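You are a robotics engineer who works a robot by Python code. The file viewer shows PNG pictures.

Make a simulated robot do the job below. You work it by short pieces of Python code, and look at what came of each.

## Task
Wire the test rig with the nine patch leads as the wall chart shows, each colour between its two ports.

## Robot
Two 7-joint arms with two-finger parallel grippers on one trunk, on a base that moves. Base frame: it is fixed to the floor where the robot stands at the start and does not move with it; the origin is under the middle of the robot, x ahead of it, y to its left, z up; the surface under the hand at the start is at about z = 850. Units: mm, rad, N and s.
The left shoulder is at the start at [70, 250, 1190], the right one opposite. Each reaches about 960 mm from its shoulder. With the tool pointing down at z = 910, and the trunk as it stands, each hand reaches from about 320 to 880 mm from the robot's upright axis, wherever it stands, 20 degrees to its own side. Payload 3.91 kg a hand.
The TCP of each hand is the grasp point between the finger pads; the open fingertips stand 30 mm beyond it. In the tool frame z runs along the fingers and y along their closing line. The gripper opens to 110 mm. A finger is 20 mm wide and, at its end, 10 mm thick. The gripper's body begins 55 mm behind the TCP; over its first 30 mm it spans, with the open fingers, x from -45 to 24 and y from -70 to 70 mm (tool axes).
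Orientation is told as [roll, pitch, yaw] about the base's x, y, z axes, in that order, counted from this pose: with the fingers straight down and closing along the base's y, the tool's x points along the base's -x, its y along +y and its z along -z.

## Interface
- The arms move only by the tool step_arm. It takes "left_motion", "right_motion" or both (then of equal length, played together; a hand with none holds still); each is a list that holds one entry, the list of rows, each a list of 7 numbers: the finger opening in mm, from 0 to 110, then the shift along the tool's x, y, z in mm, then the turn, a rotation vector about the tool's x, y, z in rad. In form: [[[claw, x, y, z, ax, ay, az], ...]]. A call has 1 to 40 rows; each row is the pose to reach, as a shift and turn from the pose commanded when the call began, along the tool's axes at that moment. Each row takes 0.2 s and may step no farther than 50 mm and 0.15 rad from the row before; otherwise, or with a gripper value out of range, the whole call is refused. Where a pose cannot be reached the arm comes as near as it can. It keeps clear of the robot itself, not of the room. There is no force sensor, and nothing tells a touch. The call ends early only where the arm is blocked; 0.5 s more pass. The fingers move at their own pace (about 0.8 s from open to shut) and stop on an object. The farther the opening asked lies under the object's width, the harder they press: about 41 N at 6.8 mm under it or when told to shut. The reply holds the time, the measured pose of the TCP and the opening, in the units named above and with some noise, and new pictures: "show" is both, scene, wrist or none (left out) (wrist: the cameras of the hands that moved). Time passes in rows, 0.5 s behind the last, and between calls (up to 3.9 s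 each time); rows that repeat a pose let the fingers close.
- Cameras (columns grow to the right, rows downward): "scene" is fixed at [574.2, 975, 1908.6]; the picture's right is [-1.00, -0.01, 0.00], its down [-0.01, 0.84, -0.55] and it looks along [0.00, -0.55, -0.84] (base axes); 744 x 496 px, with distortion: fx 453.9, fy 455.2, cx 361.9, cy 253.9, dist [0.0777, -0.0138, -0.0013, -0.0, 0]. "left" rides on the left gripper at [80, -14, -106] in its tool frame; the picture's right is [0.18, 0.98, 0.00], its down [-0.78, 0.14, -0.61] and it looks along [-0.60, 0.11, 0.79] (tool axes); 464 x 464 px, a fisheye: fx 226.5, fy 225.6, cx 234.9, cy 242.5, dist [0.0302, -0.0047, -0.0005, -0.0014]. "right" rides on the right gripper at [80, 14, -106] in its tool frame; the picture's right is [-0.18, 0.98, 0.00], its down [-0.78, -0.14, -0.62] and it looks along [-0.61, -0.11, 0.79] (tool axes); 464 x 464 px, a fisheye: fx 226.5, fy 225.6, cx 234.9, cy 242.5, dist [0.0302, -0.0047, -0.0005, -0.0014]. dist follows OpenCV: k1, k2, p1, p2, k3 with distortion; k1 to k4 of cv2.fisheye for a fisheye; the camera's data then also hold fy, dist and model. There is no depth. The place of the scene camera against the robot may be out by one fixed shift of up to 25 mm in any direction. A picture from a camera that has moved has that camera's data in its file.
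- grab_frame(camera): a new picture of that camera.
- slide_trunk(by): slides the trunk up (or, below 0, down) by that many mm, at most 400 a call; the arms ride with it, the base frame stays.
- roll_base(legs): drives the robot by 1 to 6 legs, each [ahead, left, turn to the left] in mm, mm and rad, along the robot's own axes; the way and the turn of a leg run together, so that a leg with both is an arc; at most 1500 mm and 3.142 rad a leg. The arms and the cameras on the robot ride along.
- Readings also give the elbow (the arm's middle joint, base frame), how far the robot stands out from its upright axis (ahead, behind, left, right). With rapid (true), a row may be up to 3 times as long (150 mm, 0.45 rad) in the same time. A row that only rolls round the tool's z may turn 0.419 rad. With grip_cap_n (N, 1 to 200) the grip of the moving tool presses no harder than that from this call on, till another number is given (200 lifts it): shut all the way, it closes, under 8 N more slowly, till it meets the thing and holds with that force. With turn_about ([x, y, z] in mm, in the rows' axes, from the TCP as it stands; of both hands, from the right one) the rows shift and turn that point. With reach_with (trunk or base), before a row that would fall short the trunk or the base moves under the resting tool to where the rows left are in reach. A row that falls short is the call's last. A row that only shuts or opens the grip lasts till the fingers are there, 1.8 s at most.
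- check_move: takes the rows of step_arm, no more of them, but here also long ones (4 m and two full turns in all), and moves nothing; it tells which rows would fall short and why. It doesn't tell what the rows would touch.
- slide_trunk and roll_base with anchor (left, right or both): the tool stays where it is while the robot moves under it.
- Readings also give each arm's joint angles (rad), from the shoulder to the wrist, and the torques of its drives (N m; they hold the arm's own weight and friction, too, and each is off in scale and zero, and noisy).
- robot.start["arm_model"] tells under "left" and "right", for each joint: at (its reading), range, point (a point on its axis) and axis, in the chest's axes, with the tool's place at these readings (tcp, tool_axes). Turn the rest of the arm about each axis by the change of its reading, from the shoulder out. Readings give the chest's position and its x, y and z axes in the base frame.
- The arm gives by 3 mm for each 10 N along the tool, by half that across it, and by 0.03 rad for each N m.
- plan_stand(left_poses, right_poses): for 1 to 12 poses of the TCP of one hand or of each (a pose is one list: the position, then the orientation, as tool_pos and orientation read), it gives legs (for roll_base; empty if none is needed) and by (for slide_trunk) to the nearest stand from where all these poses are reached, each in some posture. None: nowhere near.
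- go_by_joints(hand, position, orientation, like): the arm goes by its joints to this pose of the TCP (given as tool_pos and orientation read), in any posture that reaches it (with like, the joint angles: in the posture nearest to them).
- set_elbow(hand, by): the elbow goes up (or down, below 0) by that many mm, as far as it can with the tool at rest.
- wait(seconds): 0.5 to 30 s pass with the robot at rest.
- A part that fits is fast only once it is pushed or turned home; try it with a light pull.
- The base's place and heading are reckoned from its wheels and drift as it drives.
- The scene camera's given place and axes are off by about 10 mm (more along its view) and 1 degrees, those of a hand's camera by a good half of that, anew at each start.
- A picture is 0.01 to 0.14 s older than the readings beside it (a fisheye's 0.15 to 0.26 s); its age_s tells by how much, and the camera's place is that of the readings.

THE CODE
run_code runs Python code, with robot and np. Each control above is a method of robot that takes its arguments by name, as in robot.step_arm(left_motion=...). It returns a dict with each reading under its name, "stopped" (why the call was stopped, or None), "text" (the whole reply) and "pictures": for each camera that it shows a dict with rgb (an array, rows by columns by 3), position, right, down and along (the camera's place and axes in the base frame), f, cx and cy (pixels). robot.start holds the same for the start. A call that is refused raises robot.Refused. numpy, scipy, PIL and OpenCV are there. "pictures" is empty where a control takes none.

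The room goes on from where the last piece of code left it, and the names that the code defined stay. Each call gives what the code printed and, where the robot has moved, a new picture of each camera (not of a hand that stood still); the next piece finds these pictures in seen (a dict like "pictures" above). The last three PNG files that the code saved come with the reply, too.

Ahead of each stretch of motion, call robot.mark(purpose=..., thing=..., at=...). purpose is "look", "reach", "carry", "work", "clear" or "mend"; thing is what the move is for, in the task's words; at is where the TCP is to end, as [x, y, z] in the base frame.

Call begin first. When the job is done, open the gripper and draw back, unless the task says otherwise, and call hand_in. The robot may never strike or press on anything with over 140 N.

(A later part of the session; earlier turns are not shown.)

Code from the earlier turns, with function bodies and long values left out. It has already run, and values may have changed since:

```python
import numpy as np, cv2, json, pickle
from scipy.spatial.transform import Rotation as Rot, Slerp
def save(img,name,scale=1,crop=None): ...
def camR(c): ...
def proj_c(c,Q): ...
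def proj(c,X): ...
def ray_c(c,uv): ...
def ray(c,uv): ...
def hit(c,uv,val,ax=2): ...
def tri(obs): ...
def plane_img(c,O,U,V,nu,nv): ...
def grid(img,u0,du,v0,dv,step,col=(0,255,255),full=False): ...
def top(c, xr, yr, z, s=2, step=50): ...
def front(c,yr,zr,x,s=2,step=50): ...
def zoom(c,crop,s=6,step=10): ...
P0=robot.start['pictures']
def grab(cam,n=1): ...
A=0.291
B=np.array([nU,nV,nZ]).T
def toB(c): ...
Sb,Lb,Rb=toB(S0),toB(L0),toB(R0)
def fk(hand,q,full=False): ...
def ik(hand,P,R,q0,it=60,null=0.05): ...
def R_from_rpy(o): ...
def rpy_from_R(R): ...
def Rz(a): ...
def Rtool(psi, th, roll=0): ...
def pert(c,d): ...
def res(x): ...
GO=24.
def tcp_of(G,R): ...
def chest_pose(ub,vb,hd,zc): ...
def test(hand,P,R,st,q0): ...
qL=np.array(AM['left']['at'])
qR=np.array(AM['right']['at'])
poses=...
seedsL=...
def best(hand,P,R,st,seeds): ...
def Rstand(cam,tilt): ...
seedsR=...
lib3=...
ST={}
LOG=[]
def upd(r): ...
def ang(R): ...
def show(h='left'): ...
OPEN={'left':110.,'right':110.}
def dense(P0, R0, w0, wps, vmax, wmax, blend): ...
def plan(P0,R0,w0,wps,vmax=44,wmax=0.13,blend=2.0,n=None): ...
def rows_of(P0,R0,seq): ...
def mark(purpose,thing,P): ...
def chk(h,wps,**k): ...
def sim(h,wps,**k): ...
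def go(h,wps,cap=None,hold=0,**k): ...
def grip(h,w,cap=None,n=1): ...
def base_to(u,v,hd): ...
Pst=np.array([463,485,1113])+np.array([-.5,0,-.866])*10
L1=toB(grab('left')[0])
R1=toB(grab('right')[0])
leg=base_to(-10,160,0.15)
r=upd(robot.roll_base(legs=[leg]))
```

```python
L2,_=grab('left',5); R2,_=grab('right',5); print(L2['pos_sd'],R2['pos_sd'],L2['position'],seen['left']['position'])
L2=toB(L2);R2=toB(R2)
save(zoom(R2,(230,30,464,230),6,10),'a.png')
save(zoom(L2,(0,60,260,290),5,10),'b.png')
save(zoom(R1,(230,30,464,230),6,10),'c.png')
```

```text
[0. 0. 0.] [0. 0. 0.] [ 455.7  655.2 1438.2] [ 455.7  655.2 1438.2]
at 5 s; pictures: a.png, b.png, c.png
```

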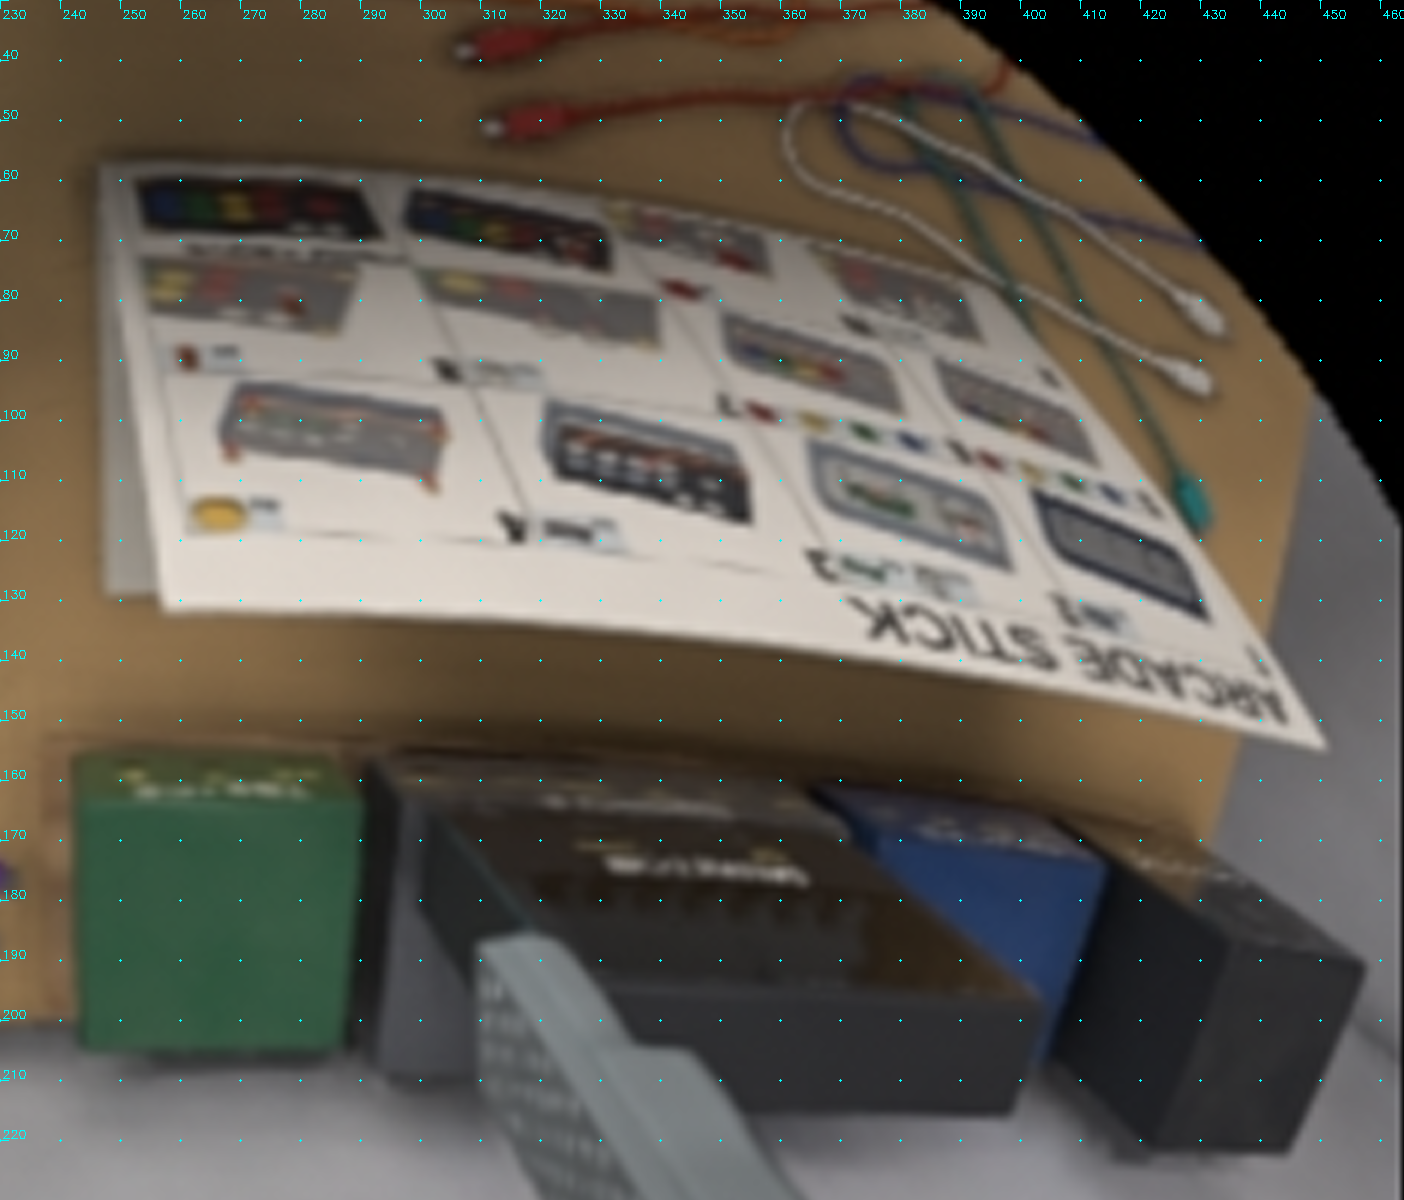

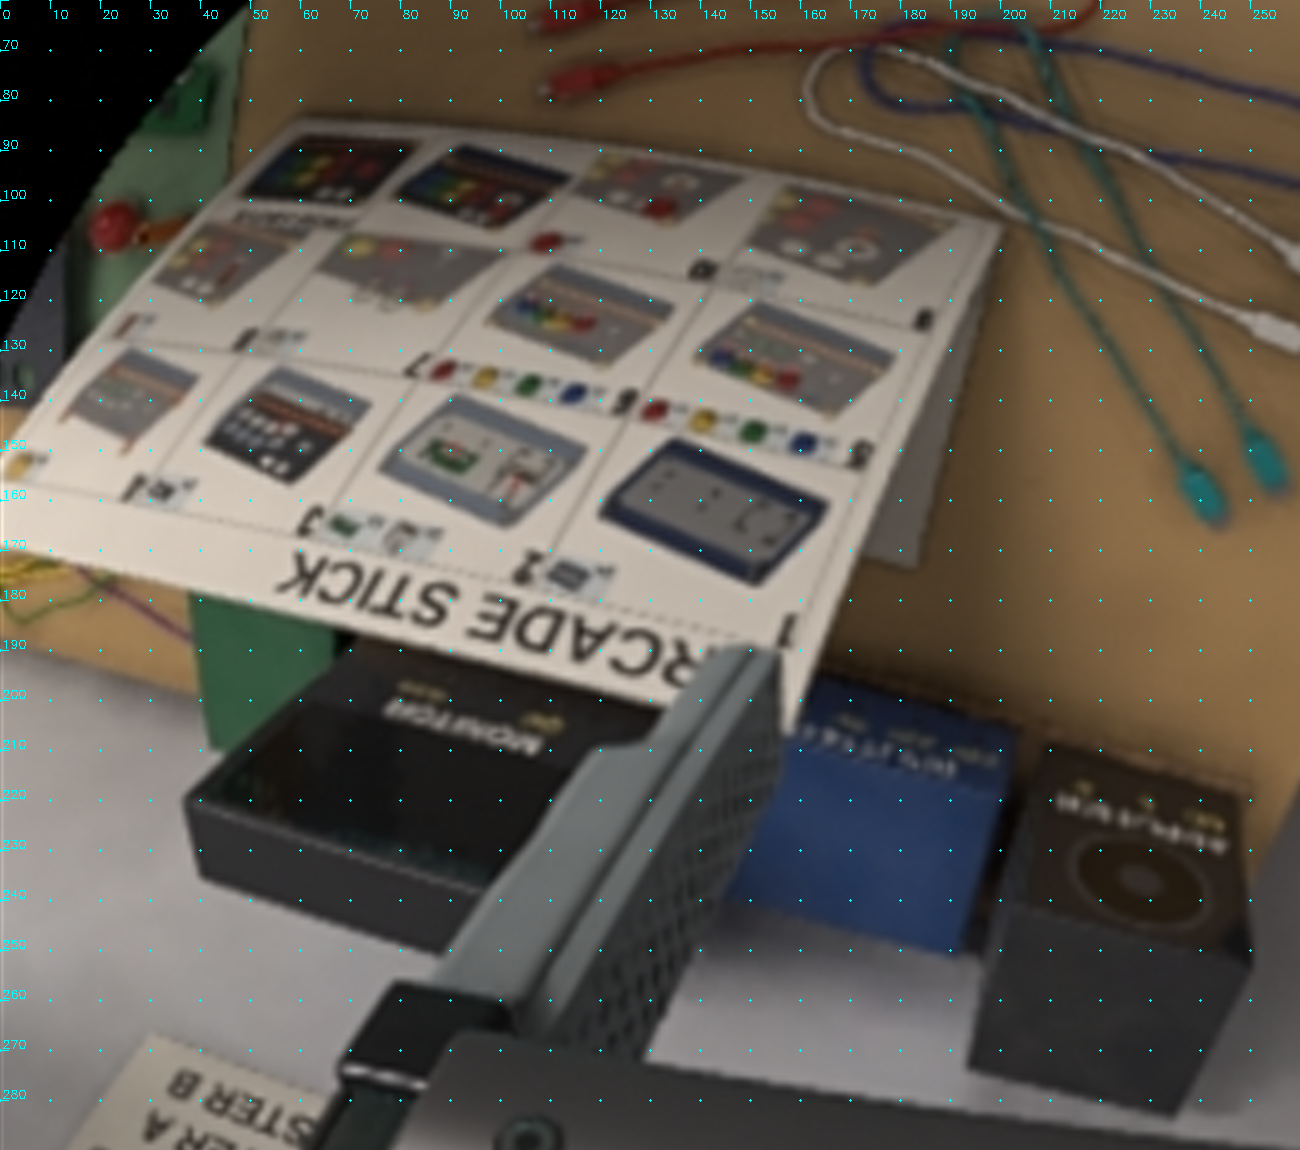

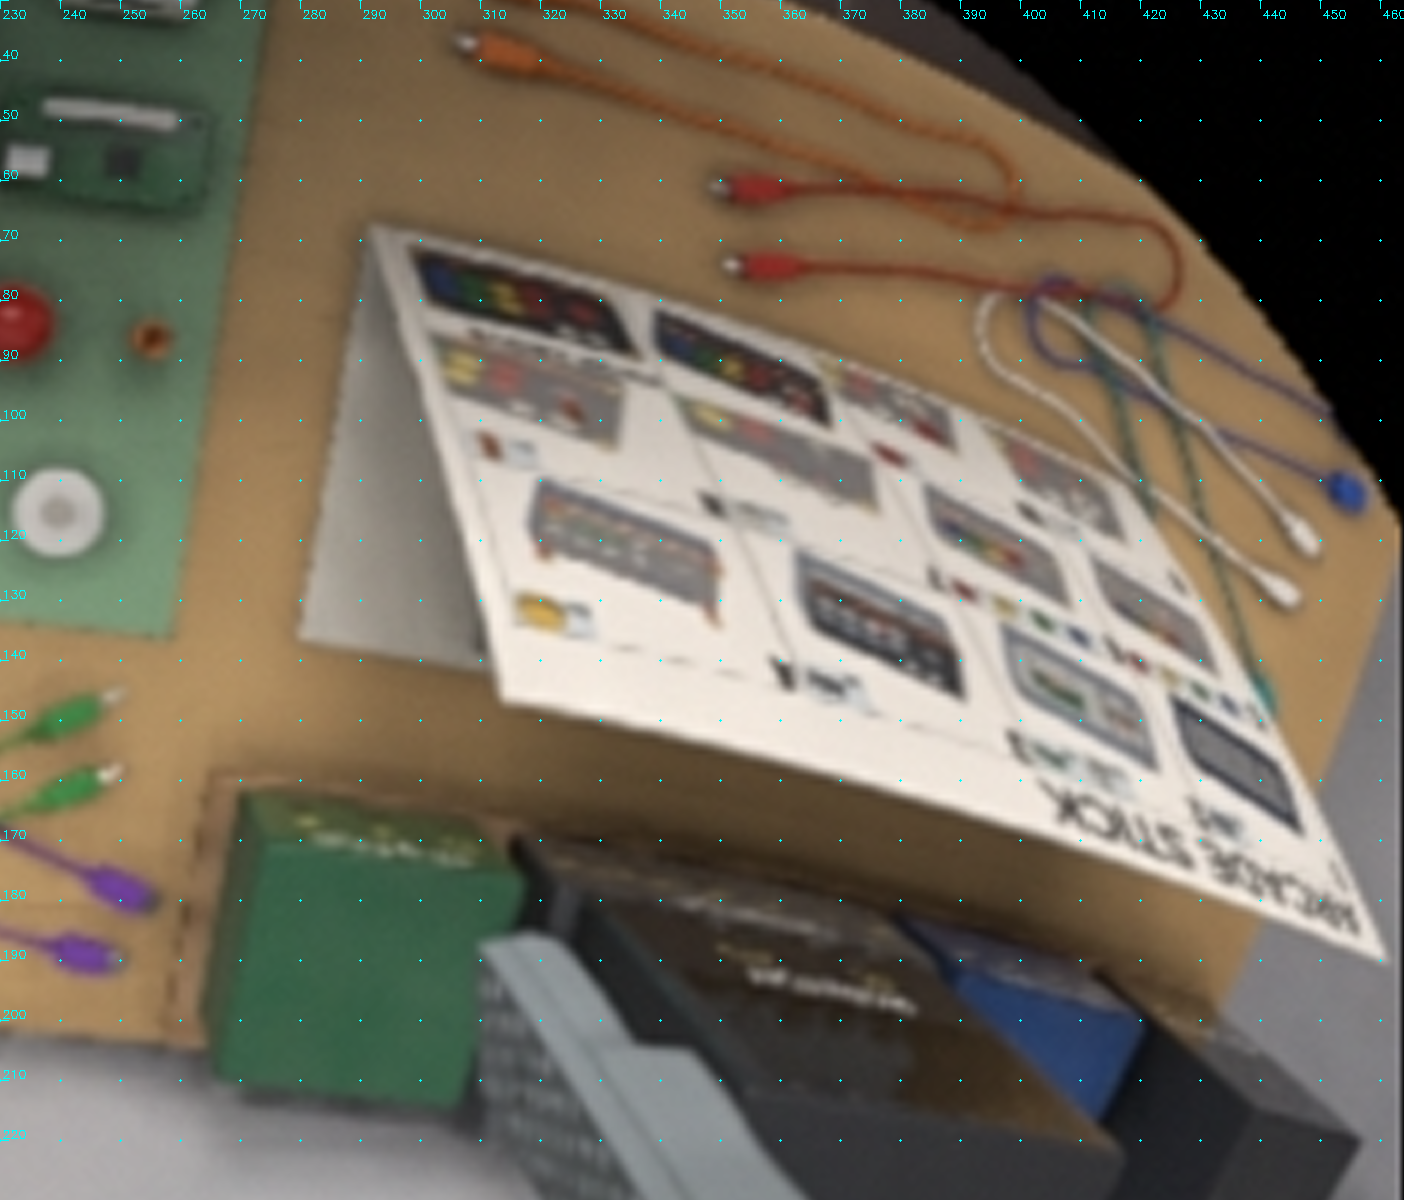

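```python
for n,o in {'TR':[(Rb,(360.5,187.3)),(R1,(313.5,147)),(R2,(257,132))],'TL':[(R1,(461,190.3)),(R2,(451,155)),(L2,(158,208.5))],'BR':[(R1,(292,67.5)),(R2,(247,57)),(L2,(59.5,84))],'BL':[(Lb,(233.5,166)),(L2,(200.5,104.5))]}.items():
    X,e=tri(o); print(n,X.round(1),e)
print(hit(R2,[(257,132),(451,155)],1112).round(1),hit(R2,[(247,57),(247.7,129)],850).round(1),hit(L2,[(59.5,84),(200.5,104.5),(183.5,173.5)],850).round(1))
for h,cs in(('left',(Lb,L1,L2)),('right',(Rb,R1,R2))):
    for c,l in zip(cs,(LOG[0],LOG[1],LOG[2])):
        R=B.T@R_from_rpy(l[h+'_orientation']); P=np.array(l[h+'_tool_pos'])@B
        print(h,(R.T@(c['position']-P)).round(2),(R.T@camR(c)).T.round(4).ravel(),(B@c['position']).round(1))
```

```text
TR [ 463.8  269.9 1110. ] [array([-0.8,  0.1]), array([ 0.9, -0.3]), array([-0.3,  0.2])]
TL [ 458.9  691.7 1105.3] [array([0.6, 1.3]), array([-0.2,  1.5]), array([ 0.1, -3.7])]
BR [311.7 267.  853. ] [array([0.7, 0.1]), array([-0.7,  0.5]), array([ 0.1, -0.4])]
BL [302.9 690.6 866.9] [array([-0.2,  0.1]), array([ 0.1, -0.1])]
[[ 463.1  270.3 1112. ]
 [ 454.5  682.6 1112. ]] [[309.8 268.9 850. ]
 [501.2 269.1 850. ]] [[313.1 264.4 850. ]
 [304.8 688.3 850. ]
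 [498.8 694.6 850. ]]
left [  79.6   -12.8  -104.68] [ 1.780e-01  9.840e-01  9.000e-04 -7.769e-01  1.411e-01 -6.137e-01
 -6.040e-01  1.085e-01  7.896e-01] [ 352.1  553.4 1277.3]
left [  80.2   -14.31 -105.97] [ 0.1784  0.984  -0.001  -0.7771  0.1402 -0.6135 -0.6035  0.1102  0.7897] [ 352.7  551.8 1438.3]
left [  79.99  -15.31 -106.14] [ 0.1766  0.9843  0.002  -0.7759  0.1405 -0.615  -0.6056  0.1071  0.7885] [ 455.7  655.2 1438.2]
right [  81.18   13.64 -105.69] [-0.1798  0.9837 -0.0037 -0.7752 -0.1439 -0.6151 -0.6057 -0.1077  0.7884] [ 419.7   15.6 1305.2]
right [  82.29   13.33 -107.39] [-0.1801  0.9837 -0.0021 -0.7754 -0.1433 -0.615  -0.6053 -0.1091  0.7885] [ 420.    15.2 1464.8]
right [  79.38   13.04 -105.25] [-1.817e-01  9.834e-01  5.000e-04 -7.753e-01 -1.430e-01 -6.152e-01
 -6.049e-01 -1.122e-01  7.884e-01] [ 452.5  113.8 1464.5]
at 5 s; pictures: none, as the robot has not moved
```

```python
Rs=Rz(0.014)@Rstand(1,-20)
Etop=np.array([460,479,1111.]); Pst=Etop+Rs[:,2]*10
Ppre=Pst-Rs[:,2]*62
wps=[(Ppre-Rs[:,2]*40,Rs,45),(Ppre,Rs,40)]
sim('right',wps+[(Pst,Rs,40)]); chk('right',wps+[(Pst,Rs,40)])
mark('reach','instruction stand in front of the test rig',Pst)
r=go('right',wps); show('right')
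R3=toB(grab('right',2)[0])
img=zoom(R3,(0,0,464,464),2.5,50)
for p in proj(R3,[[463.5,270,1111],[457,688,1111],Etop,[311,268,852],[305,689,852]]): cv2.circle(img,tuple((p*2.5).astype(int)),4,(255,0,0),1)
save(img,'a.png')
```

```text
sim rows 19 q end [ 1.48 -0.14 -1.71  1.11 -1.    1.18 -0.24] min margin 0.26 err 0.0
19 rows; every row is in reach
right t 9.5 P [ 484.4  458.9 1154.7] G [ 473.   466.9 1135.2] psi,th,roll [-89.36 -19.9  -30.07] w 40.0 q [ 1.61 -0.08 -1.75  1.15 -0.86  1.21 -0.27] el [ 481.   42. 1364.] chest z 1352.0
at 10 s; pictures: scene, right, a.png
```

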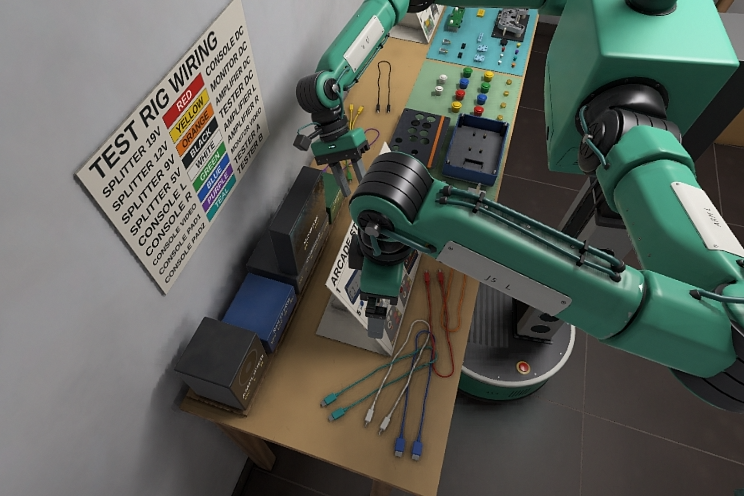

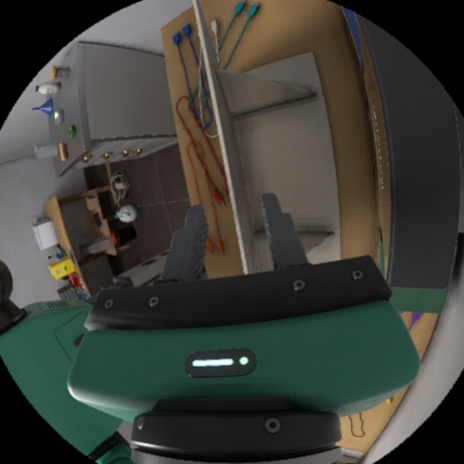

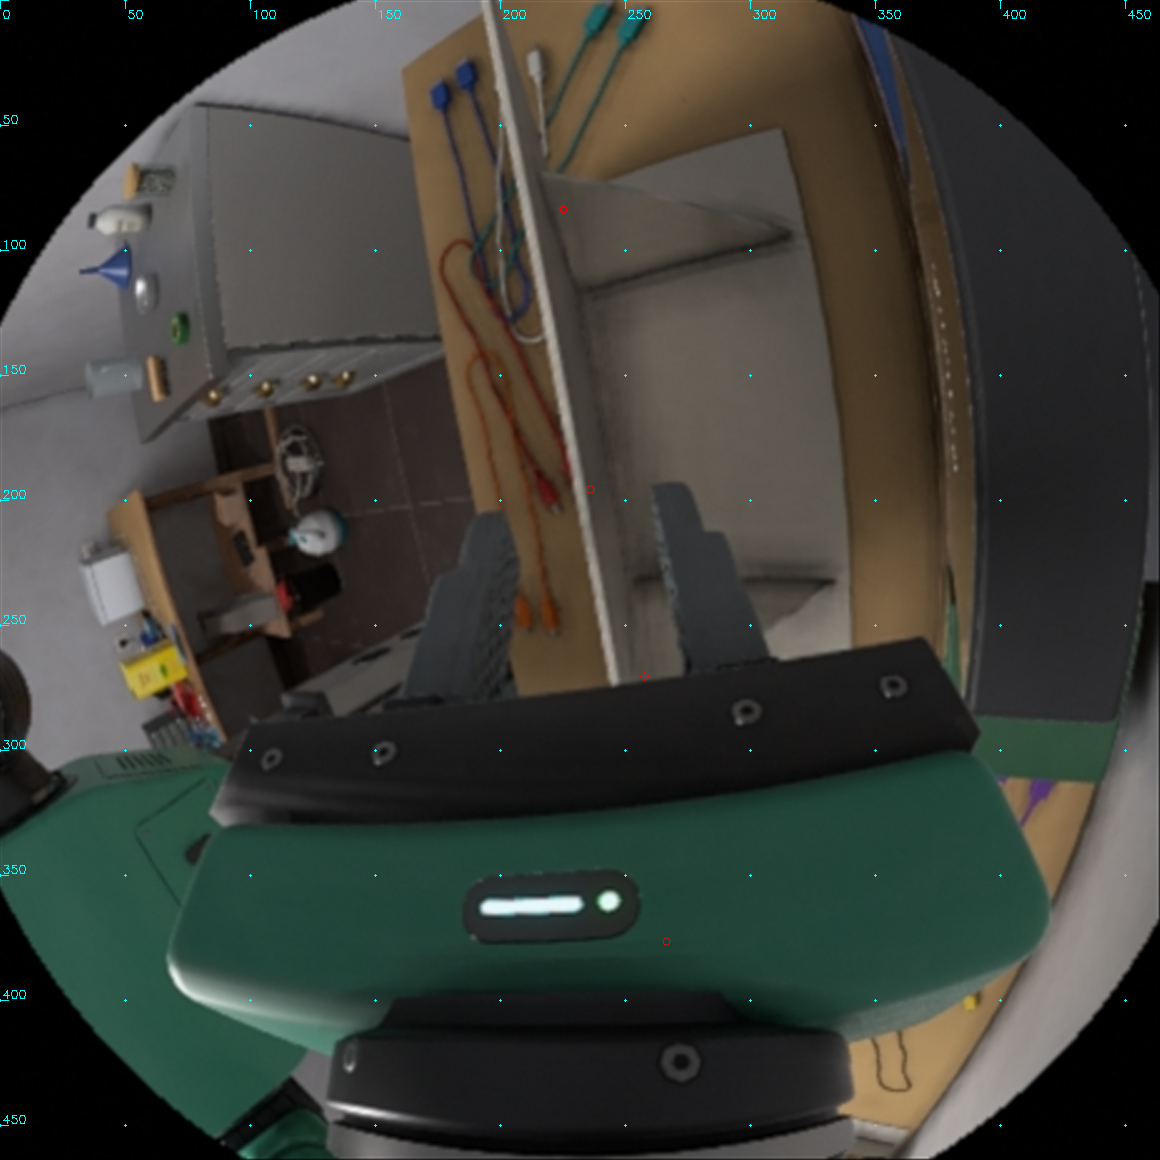

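```python
def nominal(h):
    s=-1 if h=='left' else 1
    p=np.array([80,14.*s,-106]); 
    a=np.array([-0.6045,-0.1088*s,0.789]); a/=np.linalg.norm(a)
    r=np.cross(a,[0,0,-1.]); r/=np.linalg.norm(r); d=np.cross(a,r)
    c={k:v for k,v in P0[h].items() if k!='rgb'}; c.update(position=p,right=r,down=d,along=a); return c
NL,NR=nominal('left'),nominal('right'); print(NL['right'],NL['down'],NR['right'],NR['down'])
def fingers(c,w): return proj(c,[[x,y*(w/2+t),30] for y in(-1,1) for x in(-10,10) for t in(0,10)])
img=zoom(R3,(150,160,320,290),8,10)
for p in fingers(NR,40): cv2.circle(img,tuple(((p-[150,160])*8).astype(int)),4,(255,0,0),1)
save(img,'a.png')
img=zoom(R2,(120,160,360,290),6,10)
for p in fingers(NR,110): cv2.circle(img,tuple(((p-[120,160])*6).astype(int)),4,(255,0,0),1)
save(img,'b.png')
img=zoom(L2,(120,160,360,290),6,10)
for p in fingers(NL,110): cv2.circle(img,tuple(((p-[120,160])*6).astype(int)),4,(255,0,0),1)
save(img,'c.png')
```

```text
[-0.17713723 -0.98418616 -0.        ] [ 0.77660882 -0.13977674  0.61428104] [ 0.17713723 -0.98418616  0.        ] [0.77660882 0.13977674 0.61428104]
at 10 s; pictures: a.png, b.png, c.png
```

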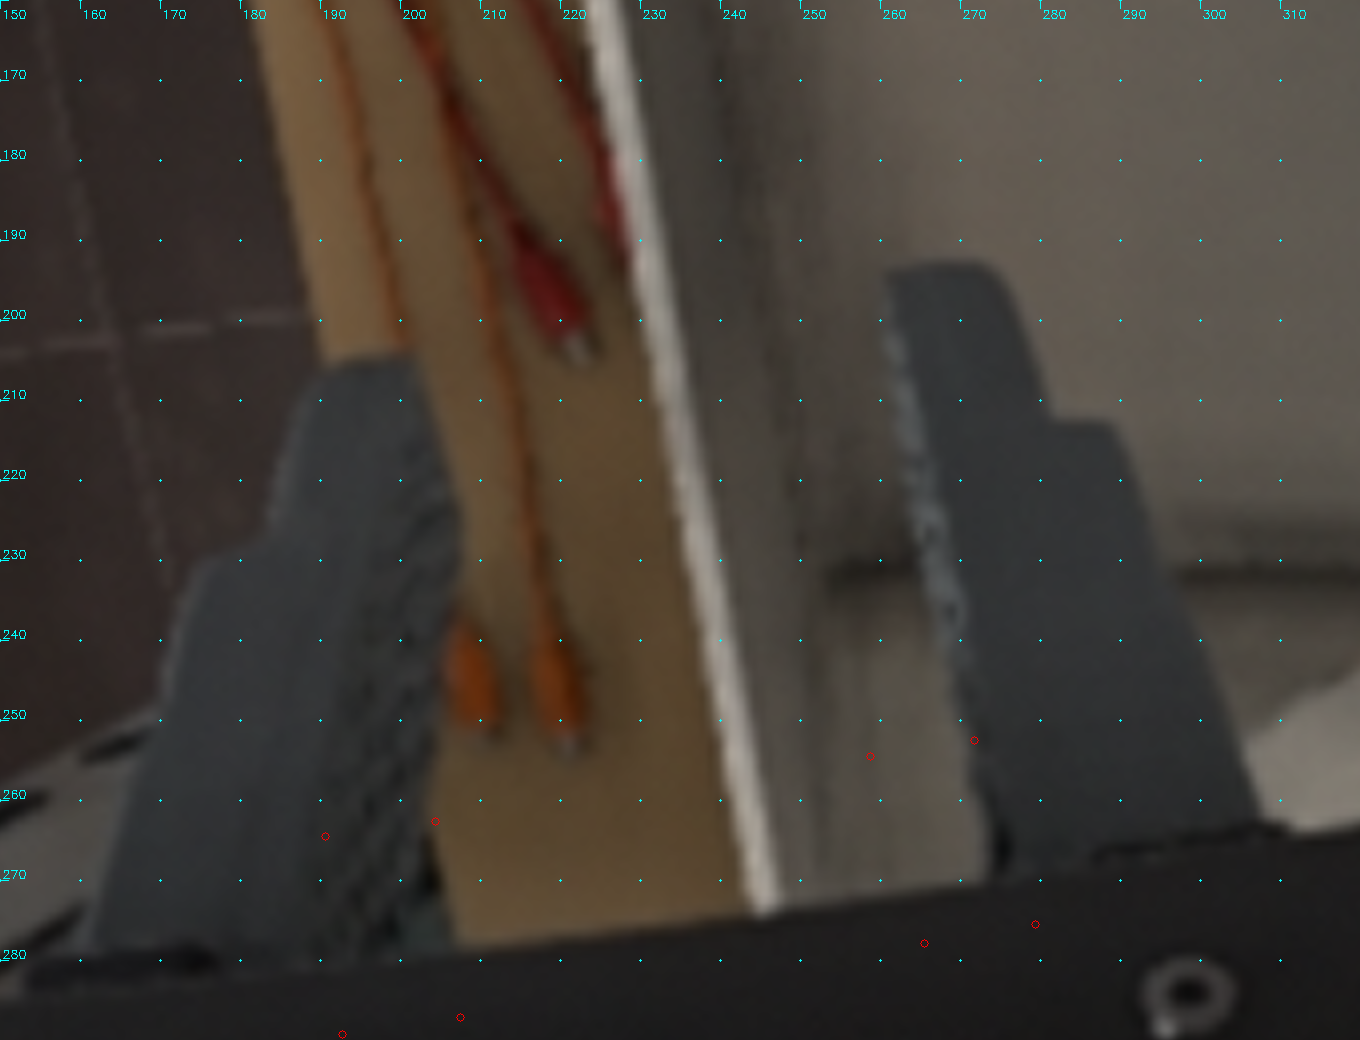

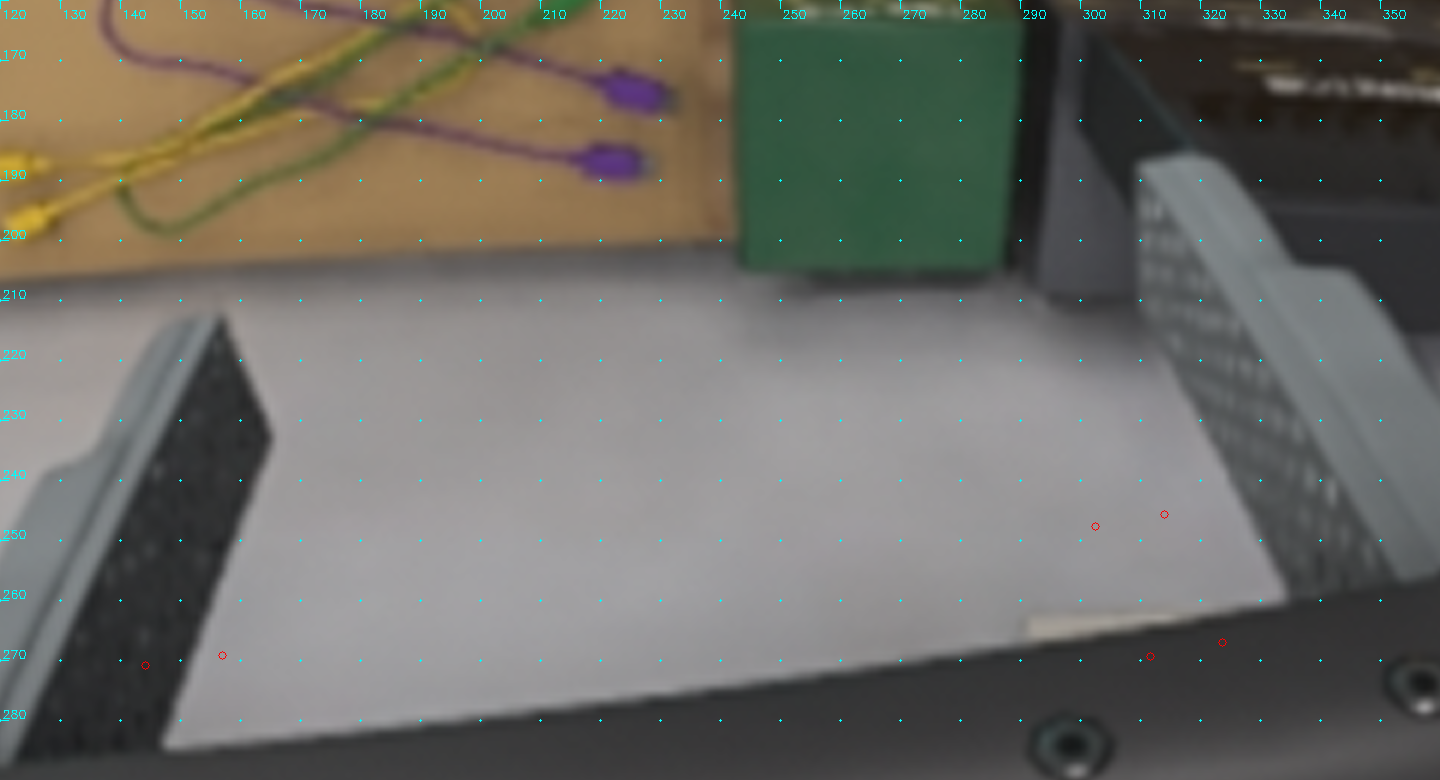

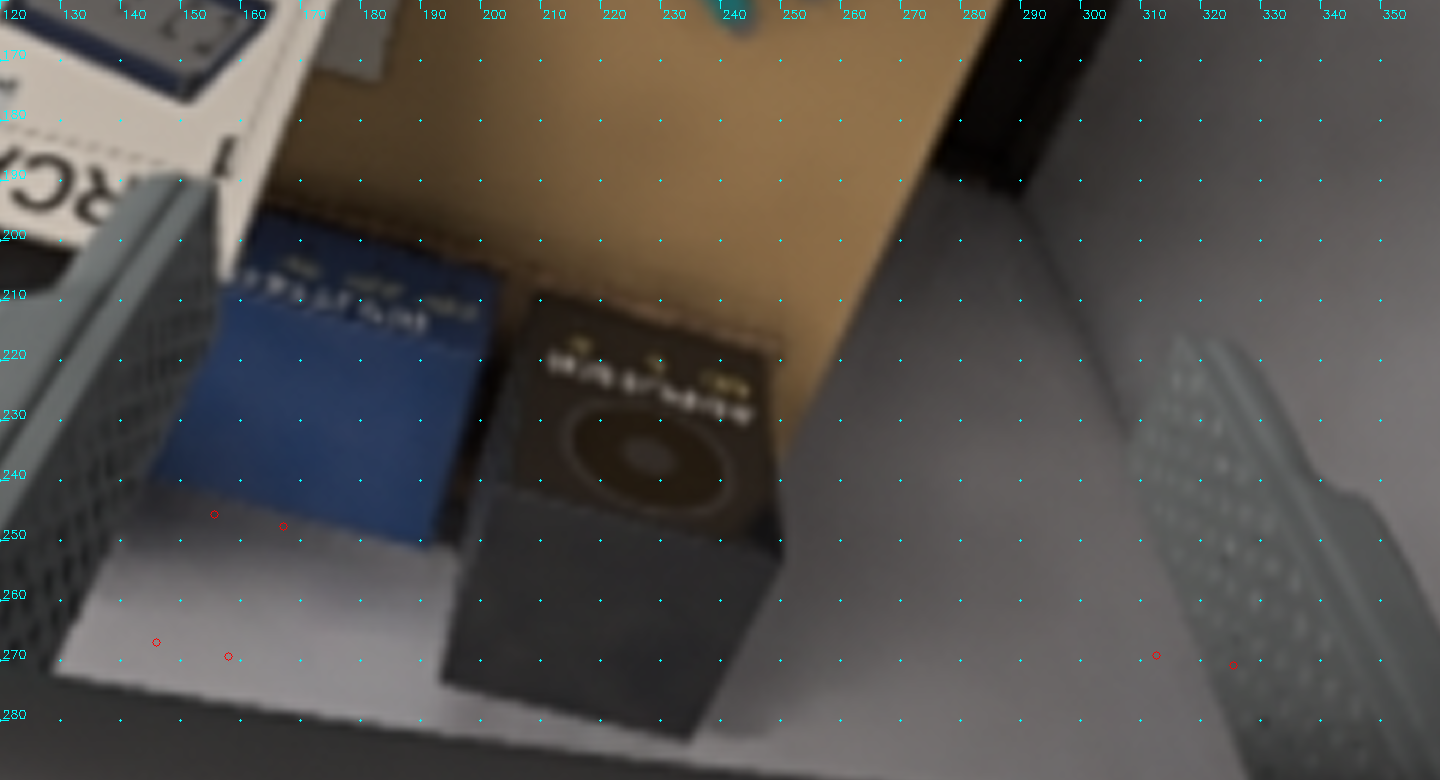

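```python
def nominal(h):
    s=-1 if h=='left' else 1
    p=np.array([80,14.*s,-106]); 
    a=np.array([-0.6045,-0.1088*s,0.789]); a/=np.linalg.norm(a)
    r=np.cross([0,0,-1.],a); r/=np.linalg.norm(r); d=np.cross(a,r)
    c={k:v for k,v in P0[h].items() if k!='rgb'}; c.update(position=p,right=r,down=d,along=a); return c
NL,NR=nominal('left'),nominal('right'); print(NL['right'],NL['down'],NR['right'],NR['down'])
def over(c,crop,s,pts,col=(255,0,0),step=10,img=None,r=4):
    img=zoom(c,crop,s,step) if img is None else img
    for p in np.atleast_2d(pts): cv2.circle(img,tuple(np.round((p-np.array(crop[:2]))*s).astype(int)),r,col,1)
    return img
save(over(R3,(150,160,320,290),8,fingers(NR,40)),'a.png')
save(over(R2,(120,160,360,290),6,fingers(NR,110)),'b.png')
save(over(L1,(120,160,360,290),6,fingers(NL,110)),'c.png')
print(fingers(NR,40).round(1),fingers(NR,110).round(1),fingers(NL,110).round(1))
```

```text
[0.17713723 0.98418616 0.        ] [-0.77660882  0.13977674 -0.61428104] [-0.17713723  0.98418616  0.        ] [-0.77660882 -0.13977674 -0.61428104]
[[211.  230.4]
 [198.  232.4]
 [204.2 207. ]
 [190.4 209.5]
 [265.4 222.4]
 [279.1 220.4]
 [262.3 197.8]
 [277.  195.7]] [[167.3 237.3]
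 [155.8 239.2]
 [158.1 215.6]
 [146.1 218. ]
 [312.7 215.8]
 [325.6 214.1]
 [312.9 191.1]
 [326.7 189.5]] [[157.1 215.8]
 [144.2 214.1]
 [156.9 191.1]
 [143.1 189.5]
 [302.5 237.3]
 [314.  239.2]
 [311.7 215.6]
 [323.7 218. ]]
at 10 s; pictures: a.png, b.png, c.png
```

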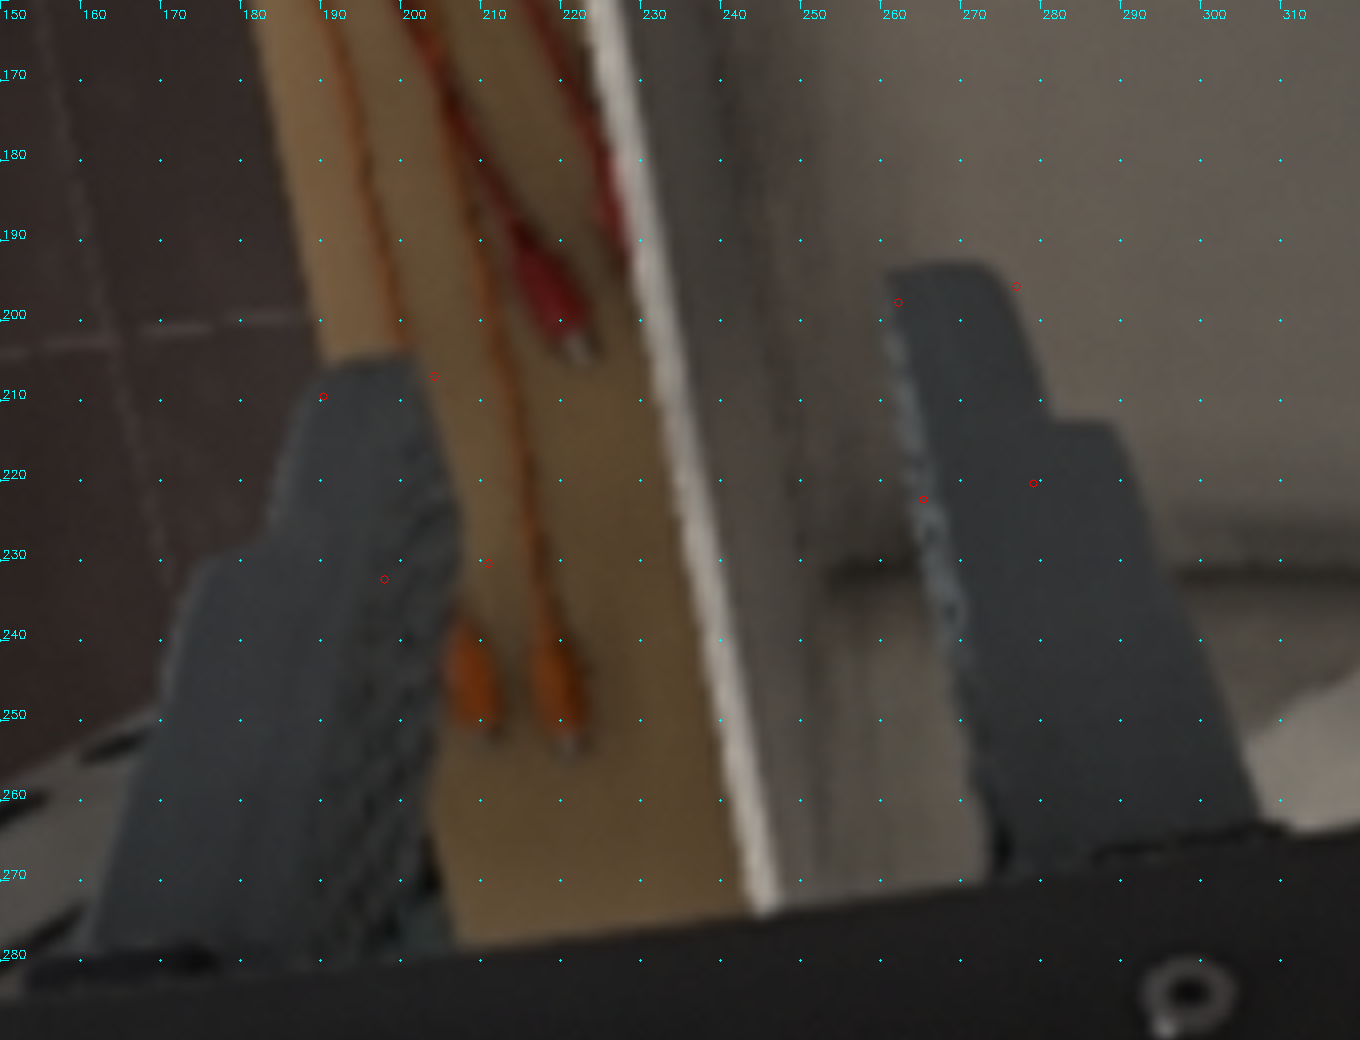

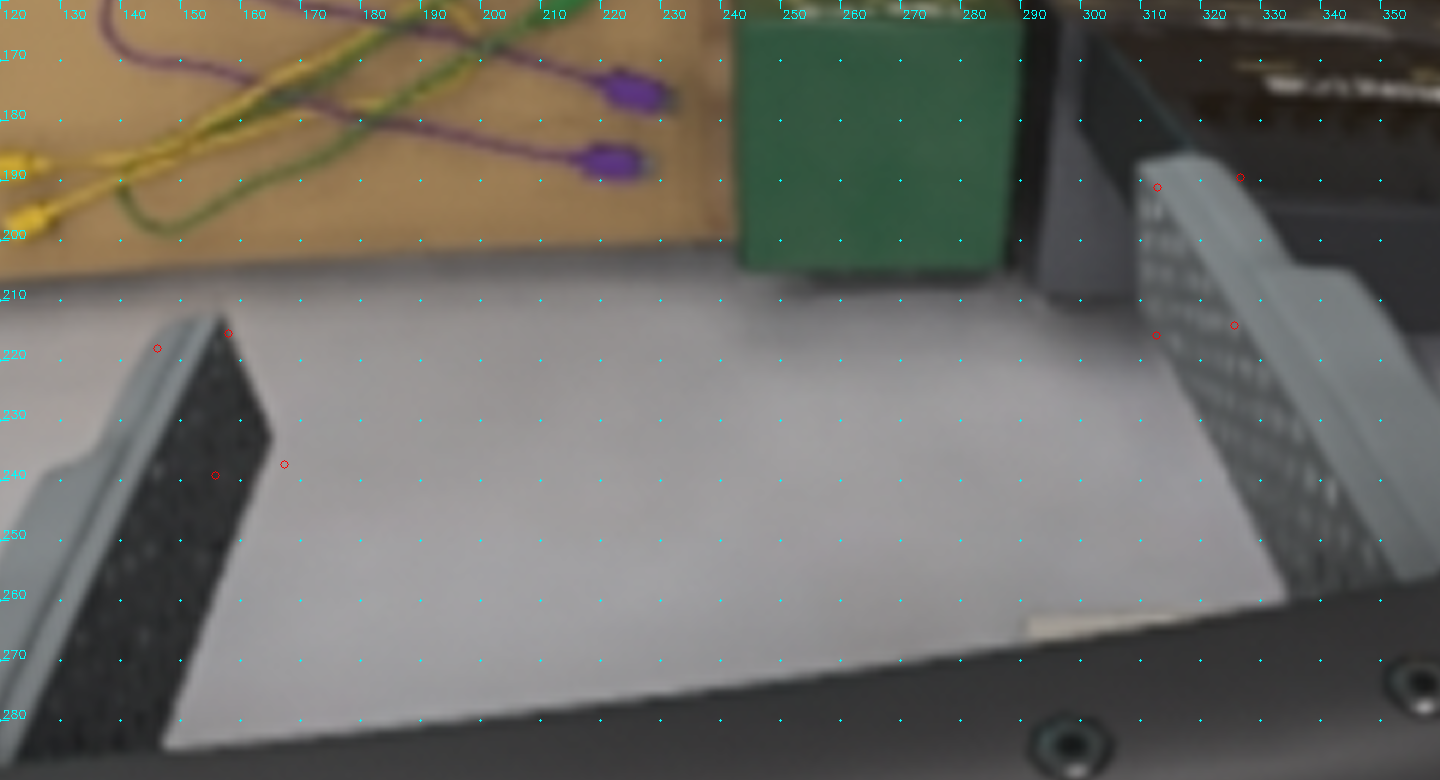

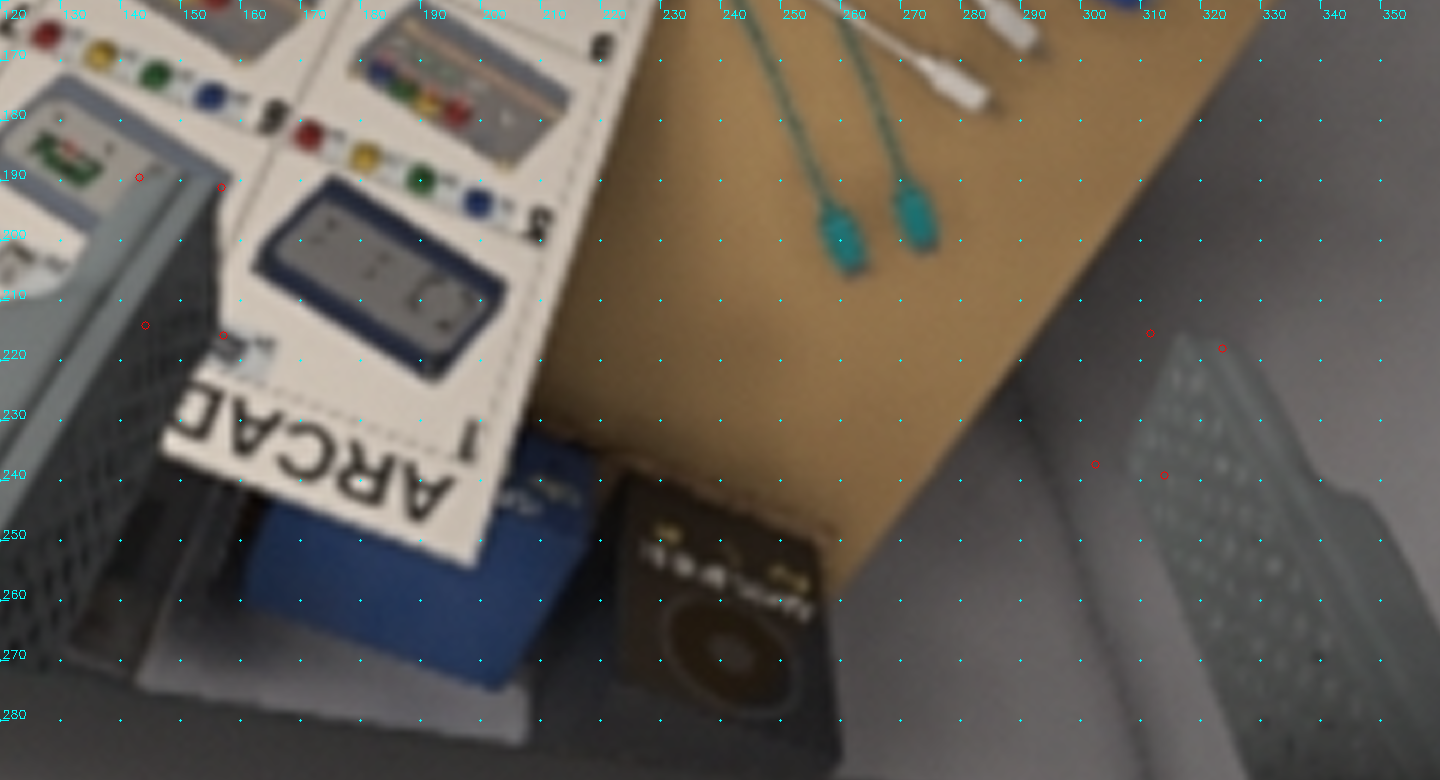

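```python
Pst=Pst-3.3*Rs[:,1]
mark('reach','instruction stand in front of the test rig',Pst)
go('right',[(Pst,Rs,22)],vmax=25); show('right'); print(ST['right']['tq'])
grip('right',0); show('right'); print(ST['right']['tq'])
STAND_HOME=dict(P=ST['right']['P'].copy(),R=ST['right']['R'].copy(),base=ST['base'].copy())
R4=toB(grab('right',2)[0]); S4=grab('scene',2)[0]
mark('carry','instruction stand in front of the test rig',Pst+[0,0,6])
go('right',[(ST['right']['P']+[0,0,6],None,0)],vmax=4); show('right'); print(ST['right']['tq'])
R5=toB(grab('right',2)[0]); S5=grab('scene',2)[0]
save(np.hstack([zoom(S4,(300,260,420,370),6,10),zoom(S5,(300,260,420,370),6,10)]),'a.png')
save(np.hstack([zoom(R4,(150,30,400,290),3,50),zoom(R5,(150,30,400,290),3,50)]),'b.png')
```

```text
right t 11.2 P [ 453.3  482.1 1104.4] G [ 441.9  490.2 1084.9] psi,th,roll [-89.29 -19.95 -30.01] w 21.9 q [ 1.54 -0.14 -1.79  1.14 -0.91  1.12 -0.25] el [ 474.   60. 1334.] chest z 1352.0
[24.97  1.2   9.6   1.97  0.57 -0.25  0.16]
right t 12.3 P [ 453.7  482.4 1103.7] G [ 442.3  490.5 1084.1] psi,th,roll [-89.31 -19.87 -29.91] w 2.6 q [ 1.54 -0.14 -1.79  1.15 -0.91  1.12 -0.25] el [ 473.   59. 1338.] chest z 1352.0
[26.41  0.84 10.89  2.51  0.81 -0.31  0.28]
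right t 13.3 P [ 454.8  483.1 1109.1] G [ 443.5  491.1 1089.5] psi,th,roll [-89.42 -19.87 -29.91] w 2.6 q [ 1.55 -0.14 -1.78  1.14 -0.9   1.13 -0.25] el [ 473.   58. 1337.] chest z 1352.0
[26.1   1.05 10.98  2.53  0.96 -0.29  0.23]
at 13 s; pictures: scene, right, a.png, b.png
```

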